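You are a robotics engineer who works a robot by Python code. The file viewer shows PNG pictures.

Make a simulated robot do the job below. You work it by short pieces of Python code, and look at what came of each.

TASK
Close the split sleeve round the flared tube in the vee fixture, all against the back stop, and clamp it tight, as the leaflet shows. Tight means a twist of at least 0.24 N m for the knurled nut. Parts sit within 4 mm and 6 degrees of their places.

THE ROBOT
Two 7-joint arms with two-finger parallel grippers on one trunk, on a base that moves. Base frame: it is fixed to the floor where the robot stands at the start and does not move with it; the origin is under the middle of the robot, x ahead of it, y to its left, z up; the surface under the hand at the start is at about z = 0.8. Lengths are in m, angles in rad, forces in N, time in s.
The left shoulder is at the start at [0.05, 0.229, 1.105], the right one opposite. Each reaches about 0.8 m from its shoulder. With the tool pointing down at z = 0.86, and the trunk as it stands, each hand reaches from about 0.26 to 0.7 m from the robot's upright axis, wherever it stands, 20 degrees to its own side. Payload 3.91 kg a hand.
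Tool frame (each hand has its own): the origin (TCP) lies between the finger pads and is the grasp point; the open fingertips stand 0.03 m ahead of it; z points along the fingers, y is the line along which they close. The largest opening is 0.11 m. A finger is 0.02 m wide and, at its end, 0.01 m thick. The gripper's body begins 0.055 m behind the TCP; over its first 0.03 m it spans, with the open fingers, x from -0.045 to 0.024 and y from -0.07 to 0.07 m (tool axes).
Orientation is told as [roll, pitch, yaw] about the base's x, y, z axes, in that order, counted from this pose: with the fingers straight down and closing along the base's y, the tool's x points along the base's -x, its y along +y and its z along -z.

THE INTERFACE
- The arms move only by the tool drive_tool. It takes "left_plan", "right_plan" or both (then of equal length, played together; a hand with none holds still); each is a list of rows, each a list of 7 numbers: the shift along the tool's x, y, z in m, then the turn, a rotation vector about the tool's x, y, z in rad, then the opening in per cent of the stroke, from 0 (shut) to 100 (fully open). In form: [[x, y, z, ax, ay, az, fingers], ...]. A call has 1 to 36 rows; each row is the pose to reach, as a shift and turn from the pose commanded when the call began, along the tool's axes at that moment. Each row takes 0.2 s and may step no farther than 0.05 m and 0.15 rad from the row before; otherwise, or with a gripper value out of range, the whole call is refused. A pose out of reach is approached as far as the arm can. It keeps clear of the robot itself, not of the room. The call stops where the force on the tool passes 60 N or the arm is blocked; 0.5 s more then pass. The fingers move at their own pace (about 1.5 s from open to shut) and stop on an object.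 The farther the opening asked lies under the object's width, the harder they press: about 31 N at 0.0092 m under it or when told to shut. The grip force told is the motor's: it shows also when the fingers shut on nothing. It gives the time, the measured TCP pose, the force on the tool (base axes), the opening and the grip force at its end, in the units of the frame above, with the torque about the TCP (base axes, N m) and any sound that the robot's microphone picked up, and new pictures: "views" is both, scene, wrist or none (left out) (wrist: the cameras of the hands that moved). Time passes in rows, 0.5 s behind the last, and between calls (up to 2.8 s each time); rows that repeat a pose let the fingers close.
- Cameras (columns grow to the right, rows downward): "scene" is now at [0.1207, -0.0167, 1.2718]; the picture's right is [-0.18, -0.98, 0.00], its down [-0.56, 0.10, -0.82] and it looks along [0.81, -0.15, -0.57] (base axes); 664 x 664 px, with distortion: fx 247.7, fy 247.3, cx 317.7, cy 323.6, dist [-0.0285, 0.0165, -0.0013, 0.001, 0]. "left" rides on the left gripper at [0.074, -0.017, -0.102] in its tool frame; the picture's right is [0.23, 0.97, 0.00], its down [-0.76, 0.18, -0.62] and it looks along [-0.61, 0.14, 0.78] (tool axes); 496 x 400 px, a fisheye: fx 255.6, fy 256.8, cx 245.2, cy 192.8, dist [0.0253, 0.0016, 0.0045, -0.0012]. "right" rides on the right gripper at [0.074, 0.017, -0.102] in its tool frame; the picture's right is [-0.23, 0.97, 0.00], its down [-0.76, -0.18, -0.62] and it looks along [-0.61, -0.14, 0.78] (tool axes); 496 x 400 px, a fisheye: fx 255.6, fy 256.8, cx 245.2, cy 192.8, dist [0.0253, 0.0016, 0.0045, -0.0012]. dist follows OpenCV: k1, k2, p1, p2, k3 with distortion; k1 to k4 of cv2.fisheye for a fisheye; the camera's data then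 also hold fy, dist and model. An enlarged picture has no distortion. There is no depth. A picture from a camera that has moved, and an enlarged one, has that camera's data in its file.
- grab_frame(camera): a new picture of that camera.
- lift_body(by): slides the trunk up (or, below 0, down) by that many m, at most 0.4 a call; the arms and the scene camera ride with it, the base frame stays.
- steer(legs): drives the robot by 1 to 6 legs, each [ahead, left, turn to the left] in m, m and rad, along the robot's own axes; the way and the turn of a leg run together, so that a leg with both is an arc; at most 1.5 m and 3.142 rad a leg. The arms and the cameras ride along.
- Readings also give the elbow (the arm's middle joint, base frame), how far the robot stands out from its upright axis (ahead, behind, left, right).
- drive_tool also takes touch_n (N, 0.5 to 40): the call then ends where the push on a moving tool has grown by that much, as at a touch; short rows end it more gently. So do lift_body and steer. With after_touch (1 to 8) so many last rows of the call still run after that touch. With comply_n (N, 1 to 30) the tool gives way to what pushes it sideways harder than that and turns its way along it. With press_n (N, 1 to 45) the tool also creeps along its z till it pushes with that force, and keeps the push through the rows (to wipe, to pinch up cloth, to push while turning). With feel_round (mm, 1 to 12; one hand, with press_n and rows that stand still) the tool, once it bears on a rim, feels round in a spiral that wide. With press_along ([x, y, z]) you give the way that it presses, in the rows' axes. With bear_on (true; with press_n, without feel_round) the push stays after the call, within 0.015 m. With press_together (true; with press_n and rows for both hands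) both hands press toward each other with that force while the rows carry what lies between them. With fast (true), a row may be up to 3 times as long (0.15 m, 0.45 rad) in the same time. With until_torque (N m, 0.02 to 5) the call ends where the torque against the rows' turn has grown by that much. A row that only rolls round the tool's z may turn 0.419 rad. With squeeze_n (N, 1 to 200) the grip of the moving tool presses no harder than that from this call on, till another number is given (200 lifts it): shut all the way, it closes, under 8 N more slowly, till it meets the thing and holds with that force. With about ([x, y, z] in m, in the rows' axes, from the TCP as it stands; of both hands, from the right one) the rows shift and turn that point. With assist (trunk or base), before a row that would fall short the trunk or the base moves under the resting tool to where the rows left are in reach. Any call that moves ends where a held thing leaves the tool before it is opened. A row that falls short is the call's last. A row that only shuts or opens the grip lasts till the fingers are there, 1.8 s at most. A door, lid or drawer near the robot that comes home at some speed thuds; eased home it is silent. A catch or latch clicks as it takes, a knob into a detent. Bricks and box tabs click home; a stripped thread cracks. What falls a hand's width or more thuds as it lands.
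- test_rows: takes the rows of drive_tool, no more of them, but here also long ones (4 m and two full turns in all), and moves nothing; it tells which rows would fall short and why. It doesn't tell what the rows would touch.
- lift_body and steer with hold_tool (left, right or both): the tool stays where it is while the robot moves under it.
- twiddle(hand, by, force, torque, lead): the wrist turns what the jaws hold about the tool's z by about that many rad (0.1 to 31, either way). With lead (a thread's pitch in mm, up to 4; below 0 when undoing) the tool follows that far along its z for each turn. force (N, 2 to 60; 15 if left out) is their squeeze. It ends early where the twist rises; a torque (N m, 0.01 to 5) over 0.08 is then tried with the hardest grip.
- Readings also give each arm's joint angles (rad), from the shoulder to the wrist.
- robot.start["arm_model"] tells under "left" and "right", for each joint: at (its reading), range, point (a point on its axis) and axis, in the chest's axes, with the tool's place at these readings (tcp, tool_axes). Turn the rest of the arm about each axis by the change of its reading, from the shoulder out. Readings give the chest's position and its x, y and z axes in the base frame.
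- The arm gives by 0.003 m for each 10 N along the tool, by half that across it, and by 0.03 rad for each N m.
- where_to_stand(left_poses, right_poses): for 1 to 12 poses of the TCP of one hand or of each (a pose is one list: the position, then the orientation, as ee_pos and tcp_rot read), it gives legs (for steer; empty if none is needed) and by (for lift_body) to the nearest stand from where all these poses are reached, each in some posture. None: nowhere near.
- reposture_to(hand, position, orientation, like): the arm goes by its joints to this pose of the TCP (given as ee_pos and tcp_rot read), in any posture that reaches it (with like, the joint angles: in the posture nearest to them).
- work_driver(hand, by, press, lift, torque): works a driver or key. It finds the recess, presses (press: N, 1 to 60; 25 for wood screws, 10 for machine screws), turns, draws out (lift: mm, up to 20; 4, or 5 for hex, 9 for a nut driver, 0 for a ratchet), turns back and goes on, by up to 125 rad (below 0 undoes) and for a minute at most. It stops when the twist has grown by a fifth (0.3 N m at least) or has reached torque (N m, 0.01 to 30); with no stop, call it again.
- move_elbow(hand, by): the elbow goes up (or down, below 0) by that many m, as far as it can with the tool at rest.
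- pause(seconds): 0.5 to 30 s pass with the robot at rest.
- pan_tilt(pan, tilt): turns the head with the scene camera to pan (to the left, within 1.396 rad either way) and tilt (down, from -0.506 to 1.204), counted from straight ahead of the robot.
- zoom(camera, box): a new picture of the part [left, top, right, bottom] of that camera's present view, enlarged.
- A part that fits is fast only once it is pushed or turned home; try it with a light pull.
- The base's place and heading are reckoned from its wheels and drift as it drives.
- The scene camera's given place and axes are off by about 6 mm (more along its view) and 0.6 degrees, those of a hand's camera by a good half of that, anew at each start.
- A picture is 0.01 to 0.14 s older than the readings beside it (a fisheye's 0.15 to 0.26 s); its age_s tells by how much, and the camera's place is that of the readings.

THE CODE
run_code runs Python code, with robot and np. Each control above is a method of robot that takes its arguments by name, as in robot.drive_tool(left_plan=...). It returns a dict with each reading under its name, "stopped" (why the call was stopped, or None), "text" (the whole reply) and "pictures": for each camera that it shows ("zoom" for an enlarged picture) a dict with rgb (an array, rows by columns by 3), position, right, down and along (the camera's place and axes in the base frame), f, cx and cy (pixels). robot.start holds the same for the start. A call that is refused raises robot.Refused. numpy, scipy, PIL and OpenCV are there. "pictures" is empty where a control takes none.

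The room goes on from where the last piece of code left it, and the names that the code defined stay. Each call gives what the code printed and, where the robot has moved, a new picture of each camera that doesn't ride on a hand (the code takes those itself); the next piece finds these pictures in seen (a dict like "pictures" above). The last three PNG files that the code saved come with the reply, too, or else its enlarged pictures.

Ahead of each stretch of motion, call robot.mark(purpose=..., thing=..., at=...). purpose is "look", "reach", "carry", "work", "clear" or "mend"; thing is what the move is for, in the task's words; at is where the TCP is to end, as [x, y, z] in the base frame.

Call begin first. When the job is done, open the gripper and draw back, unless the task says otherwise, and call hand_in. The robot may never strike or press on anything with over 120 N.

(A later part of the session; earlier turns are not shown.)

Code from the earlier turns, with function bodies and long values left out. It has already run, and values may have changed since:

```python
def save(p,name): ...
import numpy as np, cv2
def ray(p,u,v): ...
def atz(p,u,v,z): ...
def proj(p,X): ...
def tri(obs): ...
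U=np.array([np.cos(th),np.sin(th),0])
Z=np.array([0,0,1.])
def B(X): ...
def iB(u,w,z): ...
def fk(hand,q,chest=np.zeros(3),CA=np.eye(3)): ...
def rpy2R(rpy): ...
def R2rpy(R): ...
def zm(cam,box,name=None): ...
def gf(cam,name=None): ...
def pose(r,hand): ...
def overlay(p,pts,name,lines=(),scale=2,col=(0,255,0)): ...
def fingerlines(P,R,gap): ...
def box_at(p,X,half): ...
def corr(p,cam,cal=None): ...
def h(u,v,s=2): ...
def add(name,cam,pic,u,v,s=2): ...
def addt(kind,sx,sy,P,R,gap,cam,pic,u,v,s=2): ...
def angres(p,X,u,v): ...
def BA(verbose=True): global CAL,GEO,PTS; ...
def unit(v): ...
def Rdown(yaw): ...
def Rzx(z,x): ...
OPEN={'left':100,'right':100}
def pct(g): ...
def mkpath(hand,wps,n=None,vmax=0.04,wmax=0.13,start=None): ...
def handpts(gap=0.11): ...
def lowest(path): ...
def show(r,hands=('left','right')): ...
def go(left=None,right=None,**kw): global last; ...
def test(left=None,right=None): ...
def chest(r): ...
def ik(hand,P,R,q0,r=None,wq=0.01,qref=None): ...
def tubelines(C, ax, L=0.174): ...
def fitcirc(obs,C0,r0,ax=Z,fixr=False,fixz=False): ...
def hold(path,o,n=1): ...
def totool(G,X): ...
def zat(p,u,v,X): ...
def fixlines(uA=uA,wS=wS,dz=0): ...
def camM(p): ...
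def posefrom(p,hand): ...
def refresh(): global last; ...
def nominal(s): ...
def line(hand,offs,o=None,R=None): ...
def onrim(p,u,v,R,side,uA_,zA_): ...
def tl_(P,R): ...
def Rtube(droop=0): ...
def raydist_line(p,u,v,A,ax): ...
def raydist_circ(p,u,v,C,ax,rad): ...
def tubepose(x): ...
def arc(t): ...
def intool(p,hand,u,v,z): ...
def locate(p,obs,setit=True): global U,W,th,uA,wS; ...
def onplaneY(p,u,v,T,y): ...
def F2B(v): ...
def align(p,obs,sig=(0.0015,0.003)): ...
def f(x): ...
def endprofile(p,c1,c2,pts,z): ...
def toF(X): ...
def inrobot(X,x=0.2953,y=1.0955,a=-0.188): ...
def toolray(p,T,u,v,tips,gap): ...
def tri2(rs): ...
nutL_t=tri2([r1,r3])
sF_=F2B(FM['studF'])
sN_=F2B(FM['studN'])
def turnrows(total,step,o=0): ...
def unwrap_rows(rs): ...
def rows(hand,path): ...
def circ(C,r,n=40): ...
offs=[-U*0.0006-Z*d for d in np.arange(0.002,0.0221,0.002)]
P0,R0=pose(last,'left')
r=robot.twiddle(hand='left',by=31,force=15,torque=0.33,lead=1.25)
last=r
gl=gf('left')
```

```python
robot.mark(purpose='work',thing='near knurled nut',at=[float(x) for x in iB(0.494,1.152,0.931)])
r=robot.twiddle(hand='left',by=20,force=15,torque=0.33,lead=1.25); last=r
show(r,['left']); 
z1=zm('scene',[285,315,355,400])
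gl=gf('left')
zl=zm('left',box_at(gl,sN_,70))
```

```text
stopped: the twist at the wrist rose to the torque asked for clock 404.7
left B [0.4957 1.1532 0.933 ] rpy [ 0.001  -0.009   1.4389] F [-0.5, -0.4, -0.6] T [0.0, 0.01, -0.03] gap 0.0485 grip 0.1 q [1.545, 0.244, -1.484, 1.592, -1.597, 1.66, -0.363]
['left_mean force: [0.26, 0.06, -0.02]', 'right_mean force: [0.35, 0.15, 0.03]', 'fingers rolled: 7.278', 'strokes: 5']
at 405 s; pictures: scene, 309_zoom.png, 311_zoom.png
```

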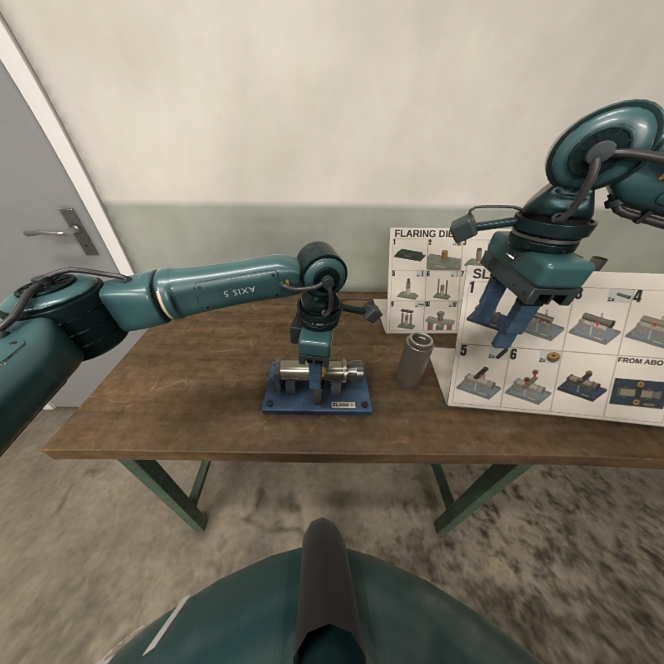

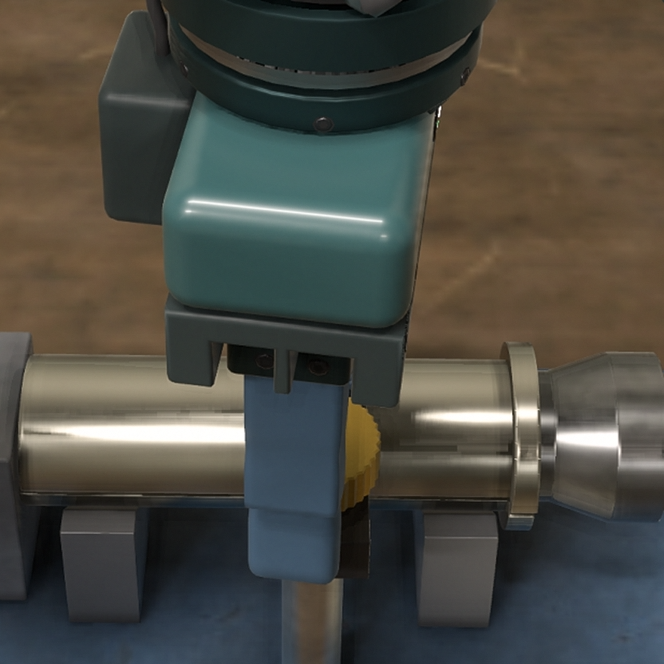

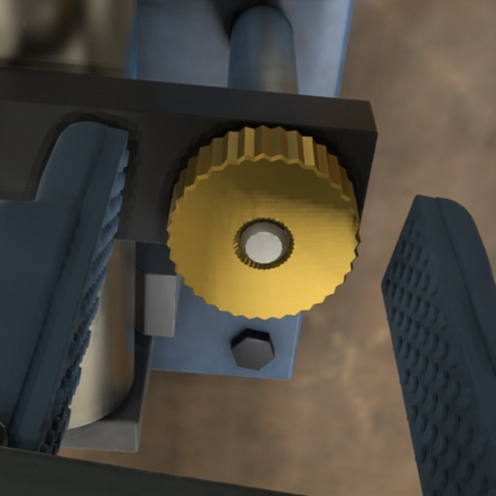

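```python
OPEN['left']=44
P0,R0=pose(last,'left');b0=B(P0)
RF=Rdown(1.5)
PF=iB(0.5916,1.1521,0.9315)
pl=mkpath('left',[(iB(b0[0],b0[1],0.953),R0,44),(iB(0.515,1.153,0.966),R0,44),(iB(0.572,1.1523,0.966),RF,44),(iB(0.5916,1.1521,0.953),RF,44),(PF,RF,44)],n=13)
pl=hold(pl,44,1)
print([B(p[0]).round(3).tolist() for p in pl]);test(left=pl)
robot.mark(purpose='reach',thing='far knurled nut',at=[float(x) for x in PF])
r=go(left=pl)
z1=zm('scene',[285,305,355,400])
gl=gf('left')
zl=zm('left',box_at(gl,sF_,70))
```

```text
[[0.496, 1.153, 0.938], [0.496, 1.153, 0.947], [0.498, 1.153, 0.958], [0.511, 1.153, 0.965], [0.524, 1.153, 0.966], [0.537, 1.153, 0.966], [0.551, 1.153, 0.966], [0.565, 1.152, 0.966], [0.578, 1.152, 0.965], [0.59, 1.152, 0.957], [0.592, 1.152, 0.946], [0.592, 1.152, 0.936], [0.592, 1.152, 0.932], [0.592, 1.152, 0.932]]
every row is in reach
stopped: None clock 407.8
left B [0.5903 1.1516 0.9299] rpy [ 0.003  -0.001   1.4949] F [-0.1, 0.4, -0.6] T [0.0, -0.01, -0.02] gap 0.0485 grip 0.2 q [1.557, 0.098, -1.494, 1.105, -1.618, 1.635, -0.646]
["left joints allow a turn about the tool's z of: [2.269, -3.665]"]
at 408 s; pictures: scene, 315_zoom.png, 317_zoom.png
```

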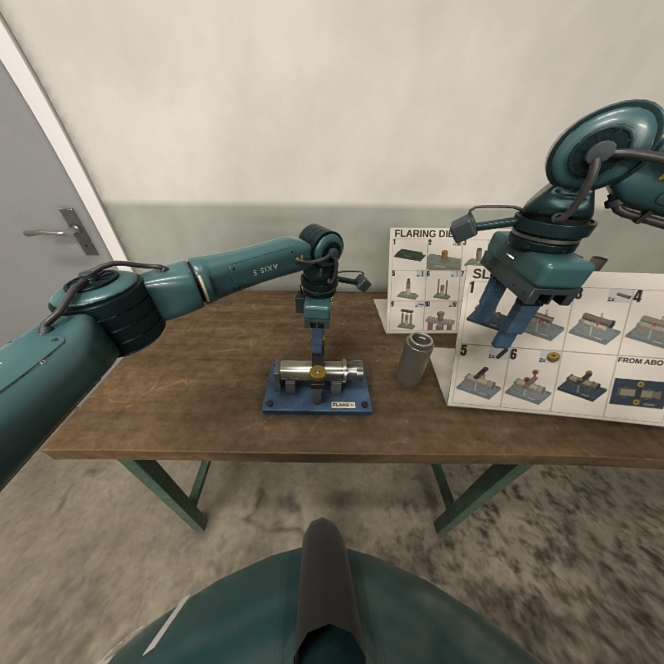

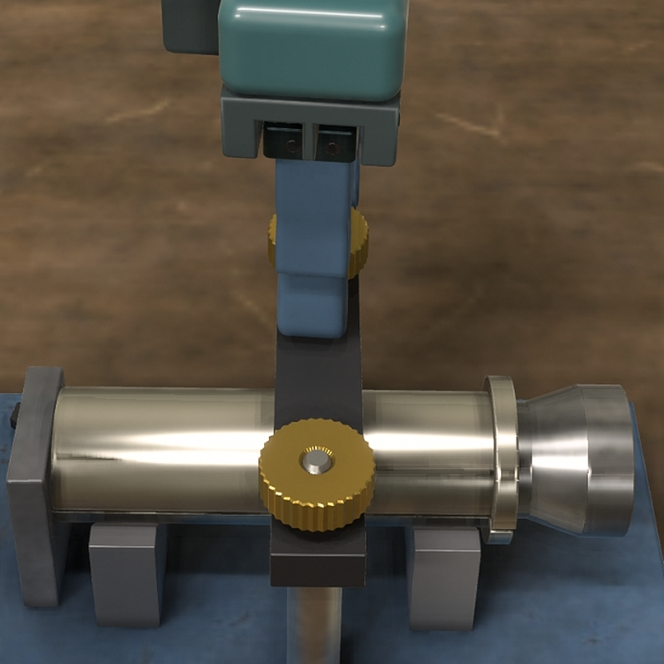

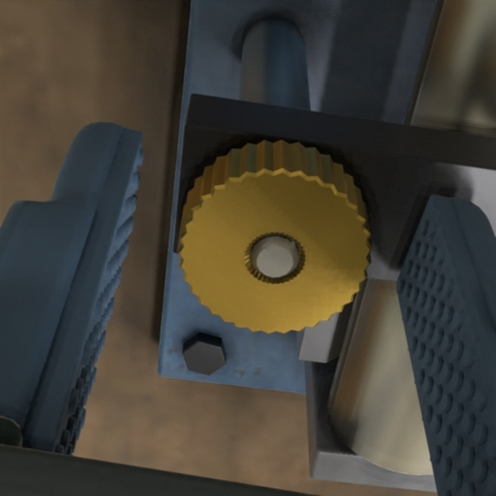

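```python
robot.mark(purpose='work',thing='far knurled nut',at=[float(x) for x in PF])
r=robot.twiddle(hand='left',by=9,force=15,torque=0.33,lead=1.25); last=r
show(r,['left']); 
z1=zm('scene',[285,305,355,400])
gl=gf('left')
zl=zm('left',box_at(gl,sF_,70))
```

```text
stopped: the twist at the wrist rose to the torque asked for clock 435.8
left B [0.5909 1.1527 0.9293] rpy [ 0.002  -0.002   1.7189] F [0.0, 0.4, 0.4] T [0.0, -0.02, -0.01] gap 0.0485 grip 0.0 q [1.567, 0.099, -1.513, 1.107, -1.6, 1.623, -0.422]
['left_mean force: [0.01, 0.16, -0.02]', 'right_mean force: [-0.1, -0.02, 0.05]', 'fingers rolled: 2.601', 'strokes: 4']
at 436 s; pictures: scene, 320_zoom.png, 322_zoom.png
```

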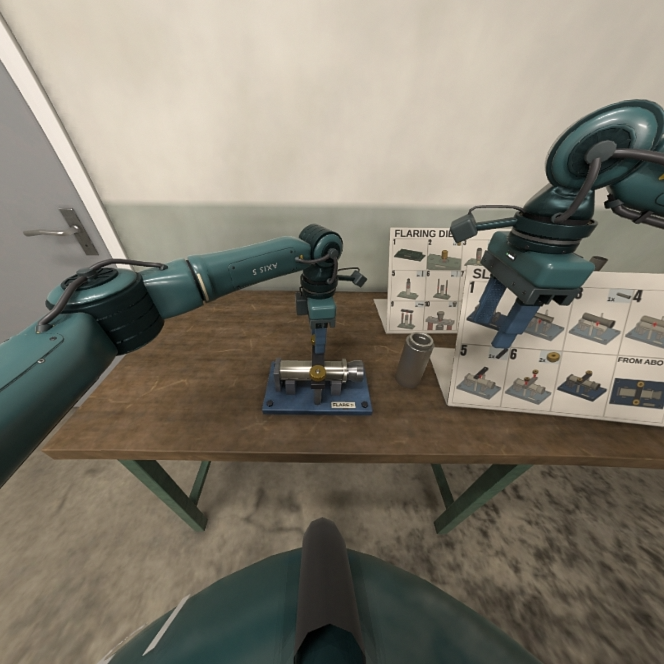

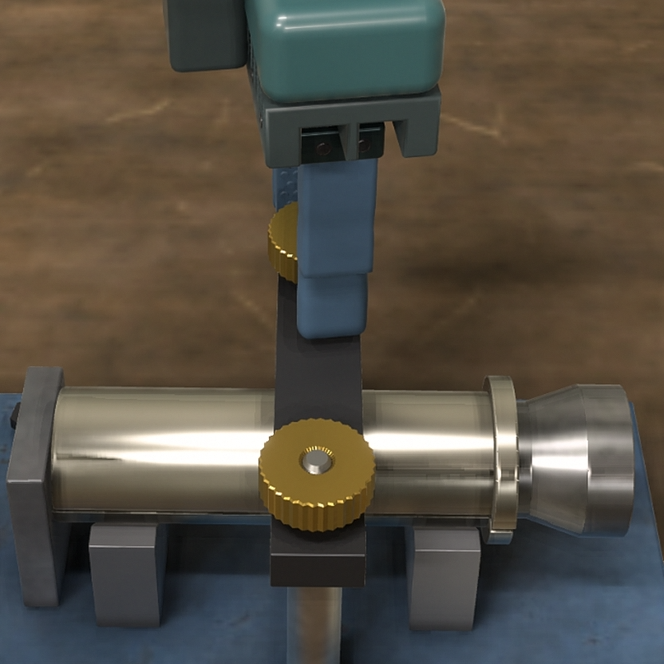

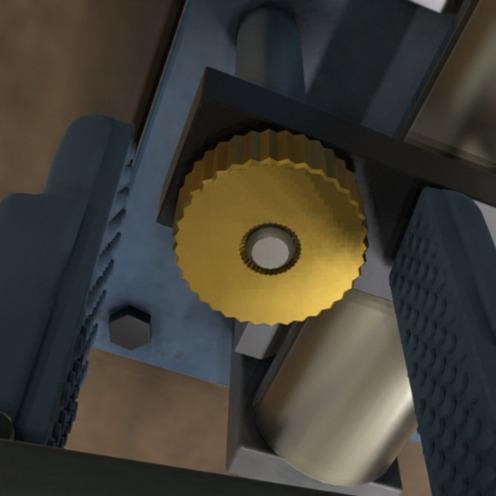

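```python
za=zm('scene',[495,335,664,430])
zb=zm('scene',[262,330,378,420])
gl=gf('left','a.png')
save(za,'b.png');save(zb,'c.png')
```

```text
at 436 s; pictures: a.png, b.png, c.png
```

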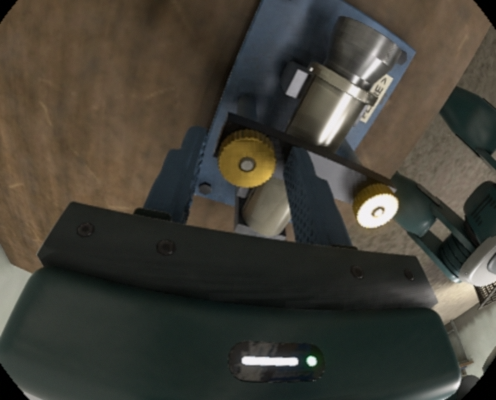

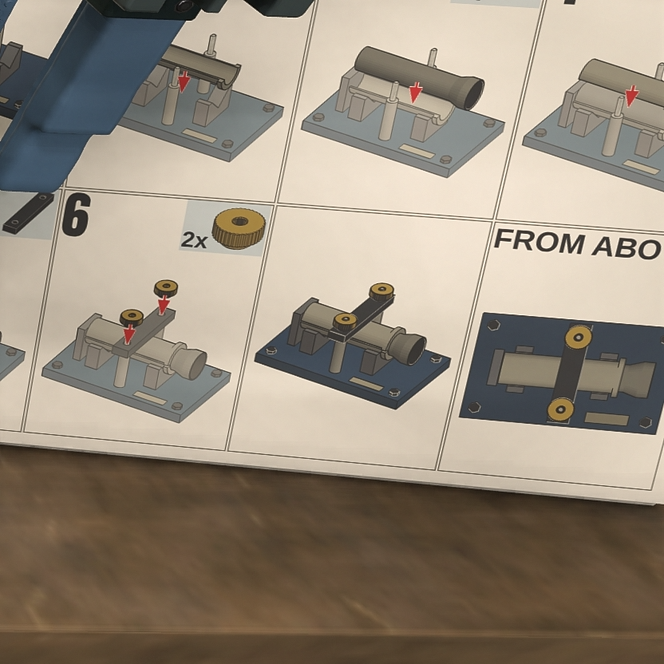

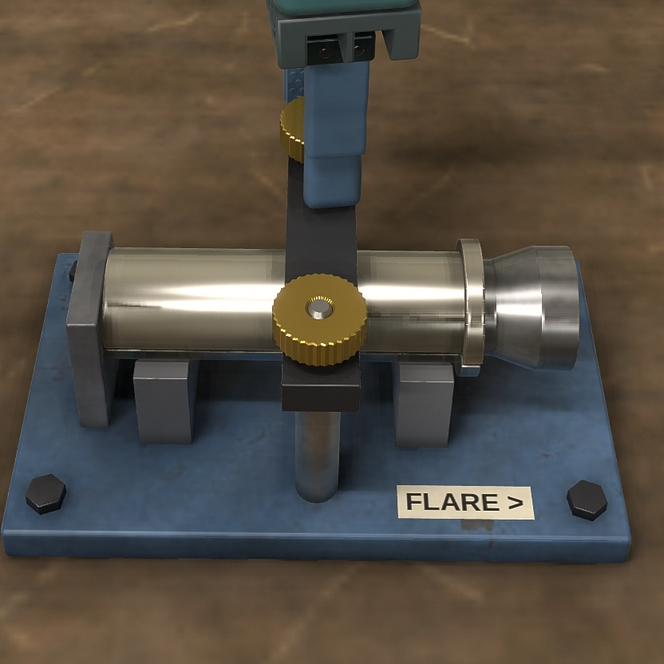

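```python
P0,R0=pose(last,'left');b0=B(P0)
RN=Rdown(1.7)
PN=iB(0.4948,1.1524,0.932)
pl=mkpath('left',[(iB(b0[0],b0[1],0.953),R0,44),(iB(0.572,1.1525,0.966),R0,44),(iB(0.515,1.1524,0.966),RN,44),(iB(0.4948,1.1524,0.953),RN,44),(PN,RN,44)],n=13)
pl=hold(pl,0,1)
robot.mark(purpose='reach',thing='near knurled nut',at=[float(x) for x in PN])
r=go(left=pl)
if r['stopped'] is None and r['left_finger_gap']>0.028 and r['left_grip_force']>20:
    robot.mark(purpose='work',thing='near knurled nut',at=[float(x) for x in PN])
    r=robot.drive_tool(left_plan=turnrows(0.9,0.03),until_torque=0.3);last=r
    show(r,['left'])
z1=zm('scene',[285,315,355,400])
```

```text
stopped: None clock 439.4
left B [0.4946 1.1519 0.9313] rpy [-0.008   0.      1.7029] F [0.1, 1.0, -0.6] T [0.02, -0.06, 0.05] gap 0.0311 grip 31.2 q [1.559, 0.25, -1.504, 1.599, -1.588, 1.634, -0.094]
["left joints allow a turn about the tool's z of: [2.793, -3.142]"]
stopped: stopped in row 14 (left hand): the torque grew by the amount asked; the commanded pose is now the measured one clock 443.8
left B [0.4947 1.1517 0.9316] rpy [0.002  0.     1.3359] F [0.4, 0.4, 0.7] T [0.01, 0.02, -0.25] gap 0.0301 grip 30.8 q [1.559, 0.246, -1.503, 1.592, -1.581, 1.637, -0.464]
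["left joints allow a turn about the tool's z of: [2.443, -3.491]", 'stopped in row 14 (left hand): the torque grew by the amount asked; the commanded pose is now the measured one']
at 444 s; pictures: scene, 329_zoom.png
```

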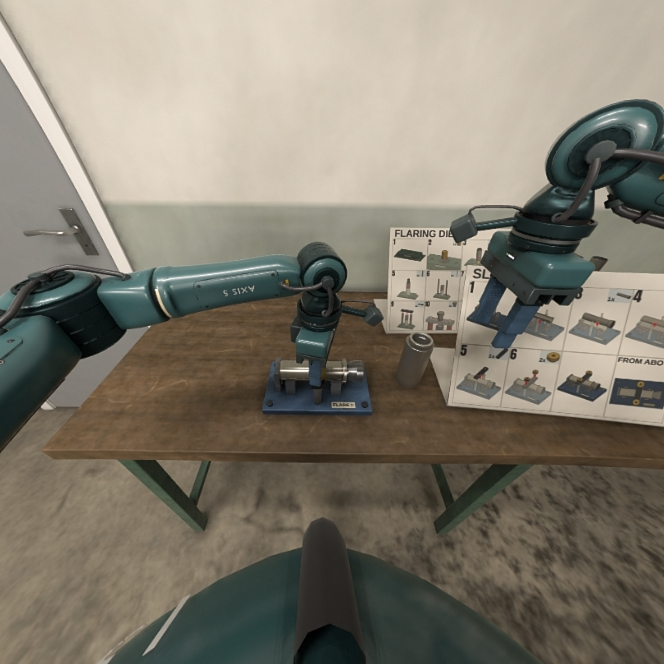

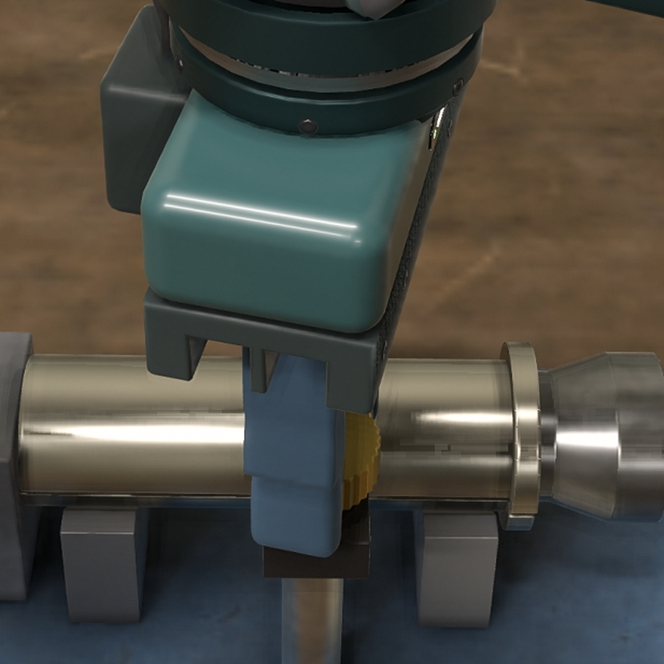

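```python
gl=gf('left')
bx=box_at(gl,sN_,45)
zl0=zm('left',bx)
r=robot.pause(seconds=1.0);last=r
print(r['text'])
zl1=zm('left',bx)
import os;print(os.getcwd(),sorted(os.listdir('.'))[-20:])
```

```text
clock: 444.8
left_ee_pos: [0.7581, 0.9982, 0.9316]
left_tcp_rot: [0.001, 0.001, 1.096]
left_contact_force: [0.0, 0.4, 0.9]
left_mean force: [0.12, -0.07, -0.08]
left_torque: [0.07, -0.02, -0.2]
left_finger_gap: 0.0301
left_grip_force: 30.6
left_joint angles: [1.559, 0.246, -1.503, 1.592, -1.58, 1.637, -0.461]
left_elbow: [0.7415, 1.2987, 1.102]
right_ee_pos: [0.6636, 0.7624, 1.0705]
right_tcp_rot: [-0.002, -0.009, -1.875]
right_contact_force: [-0.5, 0.7, 0.4]
right_mean force: [0.11, -0.23, -0.04]
right_torque: [-0.01, 0.01, 0.0]
right_finger_gap: 0.0482
right_grip_force: 0.1
right_joint angles: [1.943, 0.983, -1.524, 1.888, -1.258, 1.848, -0.553]
right_elbow: [0.4331, 0.5891, 1.1748]
trunk travel left (down, up): [-0.325, 0.178]
robot x, y, heading: [0.3274, 1.1049, -0.24]
stands out: [0.502, 0.295, 0.341, 0.539]
chest position: [0.3288, 1.1048, 1.1041]
chest axes: [[0.9715, -0.2369, 0.0], [0.2369, 0.9715, 0.0], [0.0, 0.0, 1.0]]
head pan, tilt: [0.002, 0.649]
/workdir/runs/start0 ['.link', '.mark', '.new', '.shown', 'a.png', 'b.png', 'c.png', 'l.png', 'now.json', 'pics', 'printed.txt', 'r.png', 'z.png', 'z0.png', 'z1.png', 'z2.png', 'z3.png']
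at 445 s; pictures: scene, 332_zoom.png, 334_zoom.png
```

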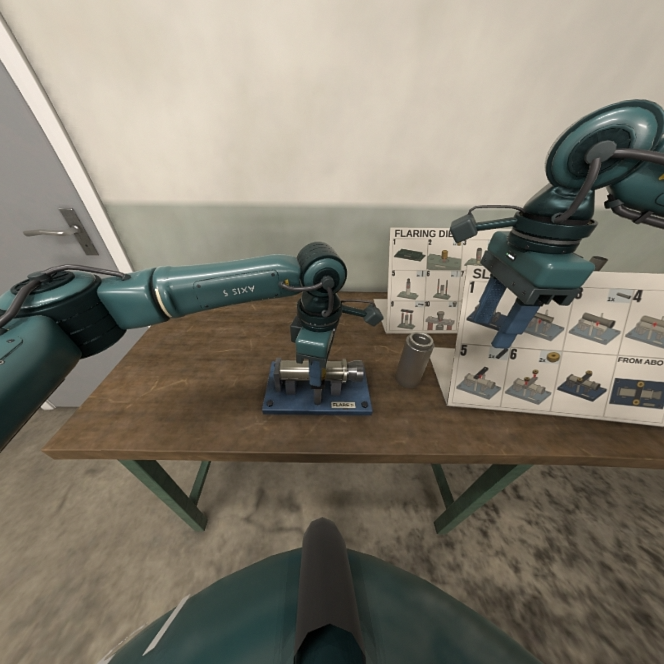

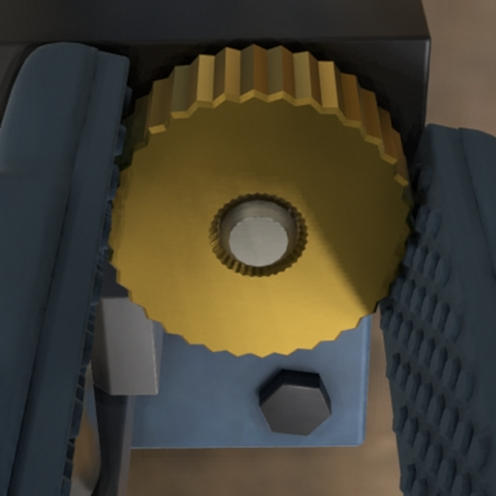

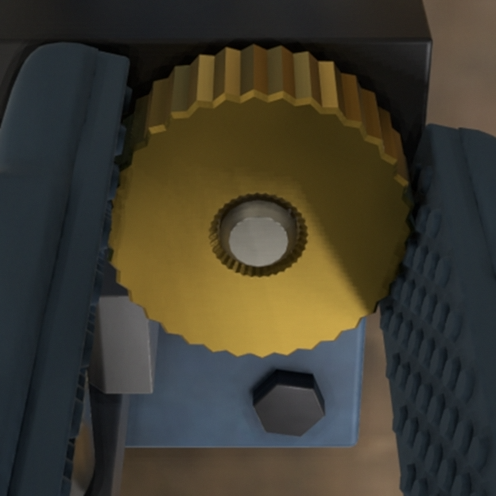

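```python
r=robot.drive_tool(left_plan=turnrows(0.09,0.03)+[[0,0,0,0,0,0.09,0]]*2,until_torque=0.2);last=r
show(r,['left'])
zl2=zm('left',bx)
```

```text
stopped: stopped in row 2 (left hand): the torque grew by the amount asked; the commanded pose is now the measured one clock 445.6
left B [0.4947 1.1517 0.9316] rpy [ 0.002  -0.001   1.3299] F [0.9, 0.1, 0.2] T [0.0, 0.0, -0.23] gap 0.0301 grip 30.8 q [1.559, 0.246, -1.503, 1.592, -1.581, 1.637, -0.471]
["left joints allow a turn about the tool's z of: [2.443, -3.491]", 'stopped in row 2 (left hand): the torque grew by the amount asked; the commanded pose is now the measured one']
at 446 s; pictures: scene, 337_zoom.png
```

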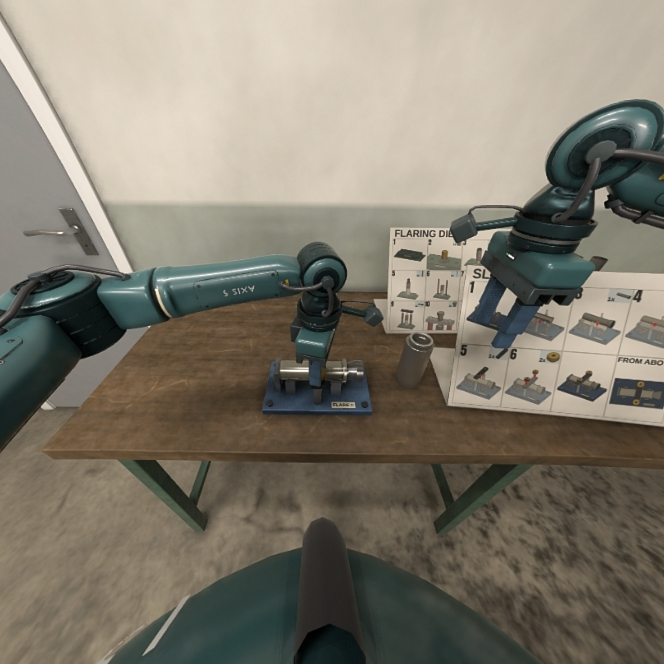

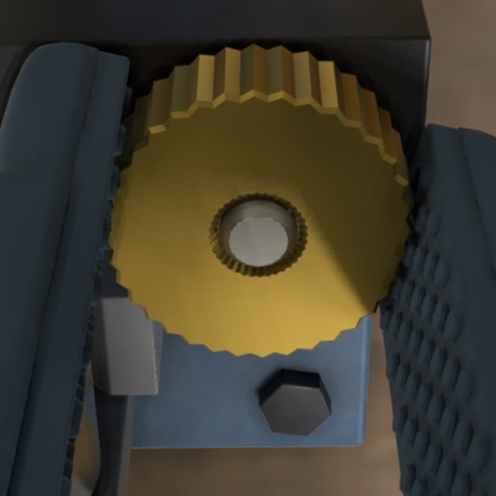

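```python
r=robot.drive_tool(left_plan=turnrows(0.12,0.04),until_torque=0.85);last=r
show(r,['left'])
zl3=zm('left',bx)
```

```text
stopped: None clock 446.5
left B [0.4946 1.1518 0.9316] rpy [0.002  0.     1.2329] F [0.2, 0.3, 0.4] T [0.02, 0.04, 0.39] gap 0.0302 grip 30.6 q [1.559, 0.246, -1.503, 1.592, -1.581, 1.637, -0.569]
["left joints allow a turn about the tool's z of: [2.269, -3.491]"]
at 447 s; pictures: scene, 340_zoom.png
```

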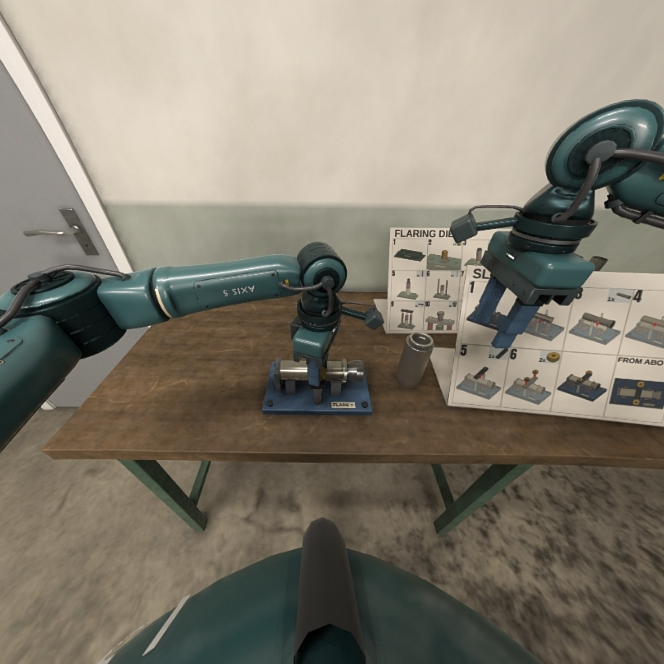

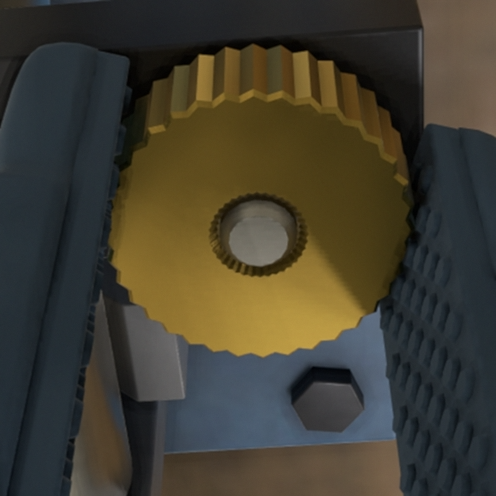

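```python
P0,R0=pose(last,'left');b0=B(P0)
RF=Rdown(1.6)
PF=iB(0.5914,1.1522,0.9318)
OPEN['left']=44
pl=[(P0,R0,44)]*2+mkpath('left',[(iB(b0[0],b0[1],0.953),R0,44),(iB(0.515,1.152,0.966),Rdown(1.33),44),(iB(0.572,1.1522,0.966),RF,44),(iB(0.5914,1.1522,0.953),RF,44),(PF,RF,44)],n=13)
pl=hold(pl,0,1)
robot.mark(purpose='reach',thing='far knurled nut',at=[float(x) for x in PF])
r=go(left=pl)
if r['stopped'] is None and r['left_finger_gap']>0.028 and r['left_grip_force']>20:
    robot.mark(purpose='work',thing='far knurled nut',at=[float(x) for x in PF])
    r=robot.drive_tool(left_plan=turnrows(0.12,0.04),until_torque=0.6);last=r
    show(r,['left'])
z1=zm('scene',[285,305,355,400])
```

```text
stopped: None clock 451.0
left B [0.59   1.1501 0.9303] rpy [ 0.     -0.001   1.5859] F [-2.2, 2.1, 0.0] T [0.01, 0.05, 0.03] gap 0.0308 grip 30.9 q [1.571, 0.094, -1.515, 1.1, -1.597, 1.623, -0.557]
["left joints allow a turn about the tool's z of: [2.443, -3.491]"]
stopped: None clock 452.2
left B [0.5898 1.1501 0.9303] rpy [-0.002  -0.004   1.4779] F [-3.2, 2.1, -0.2] T [0.02, -0.03, 0.35] gap 0.0308 grip 31.2 q [1.571, 0.094, -1.517, 1.1, -1.597, 1.621, -0.661]
["left joints allow a turn about the tool's z of: [2.269, -3.665]"]
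at 452 s; pictures: scene, 344_zoom.png
```

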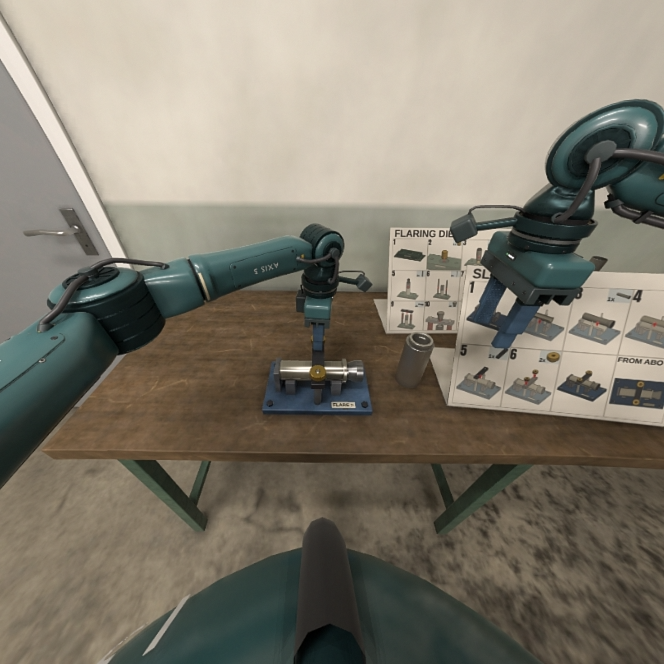

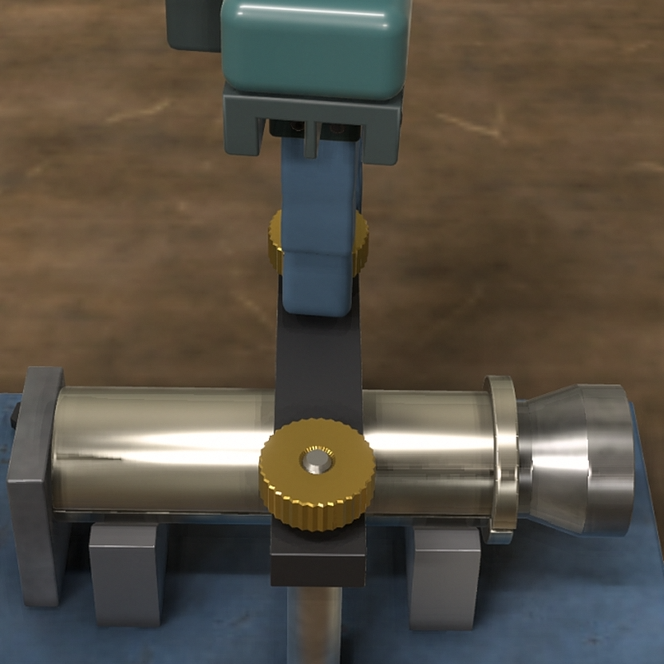

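```python
P0,R0=pose(last,'left');b0=B(P0)
OPEN['left']=48
PE=iB(0.47,1.38,1.06)
pl=[(P0,R0,48)]*2+mkpath('left',[(iB(b0[0],b0[1],0.97),R0,50),(iB(0.56,1.22,1.03),Rdown(1.2),50),(PE,Rdown(0.6),50)],n=13)
robot.mark(purpose='clear',thing='far knurled nut',at=[float(x) for x in PE])
r=go(left=pl)
z1=zm('scene',[262,325,378,420])
z2=zm('scene',[265,350,325,400])
z3=zm('scene',[315,350,375,400])
```

```text
stopped: None clock 456.5
left B [0.4739 1.3834 1.0604] rpy [-0.003   0.006   0.5869] F [-0.6, -0.5, -0.3] T [0.0, 0.0, 0.02] gap 0.0548 grip 0.1 q [1.899, 0.902, -1.508, 1.838, -1.278, 1.817, -1.58]
["left joints allow a turn about the tool's z of: [1.396, -4.712]"]
at 457 s; pictures: scene, 347_zoom.png, 348_zoom.png, 349_zoom.png
```

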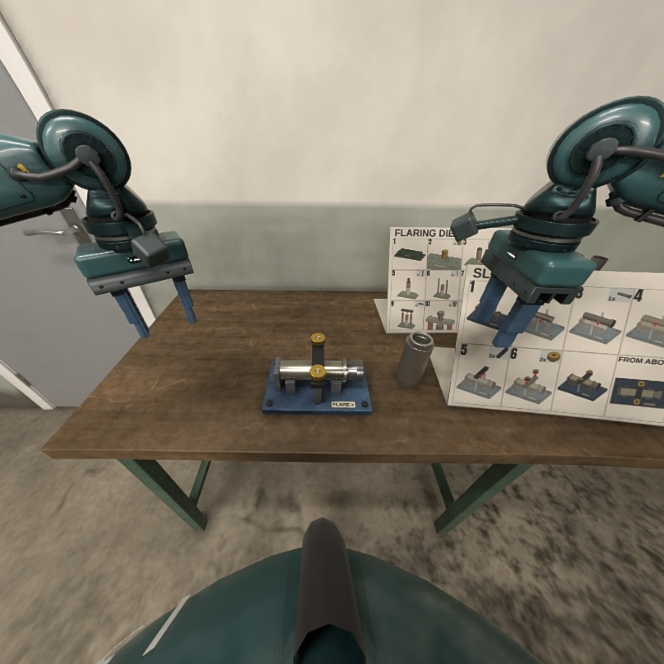

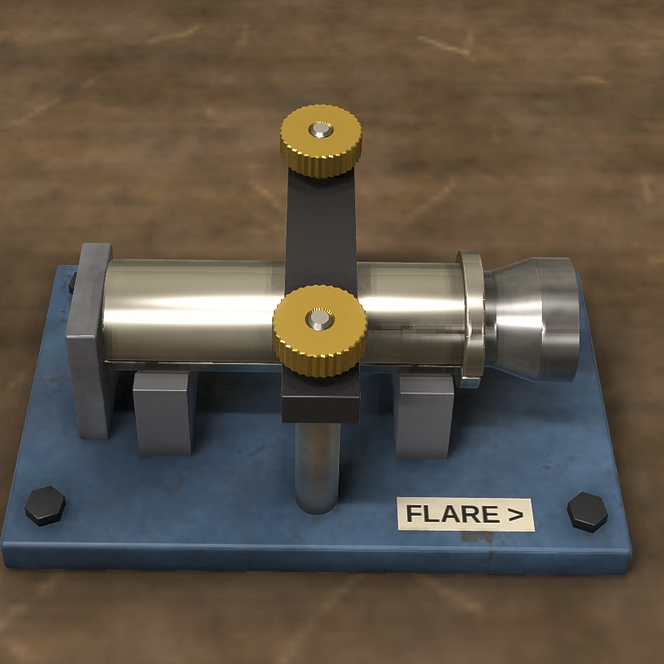

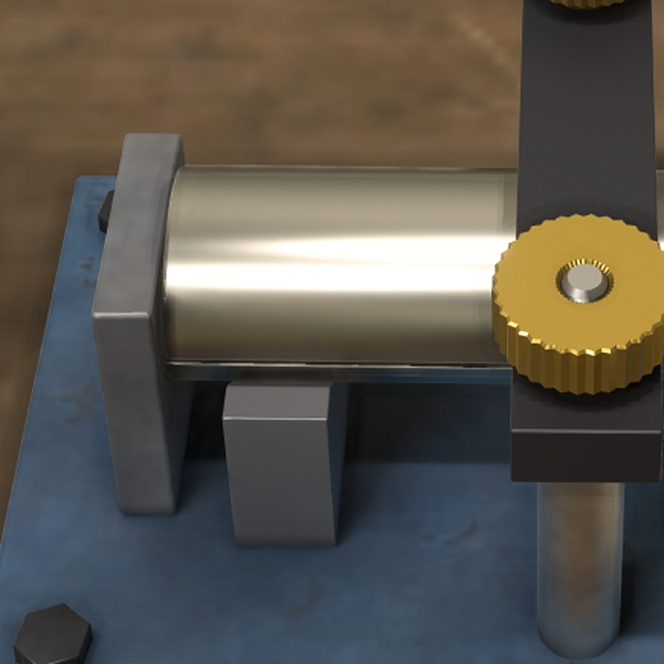

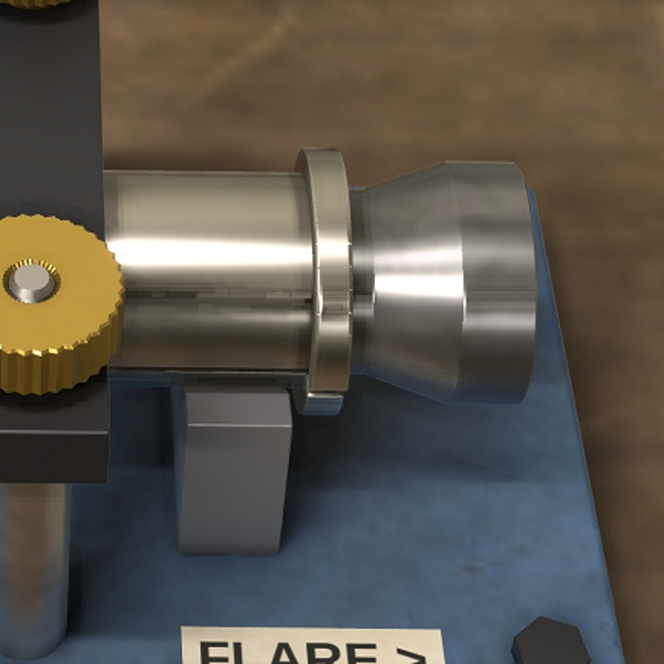

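Request:
hand_in()

```text
Handed in.
```

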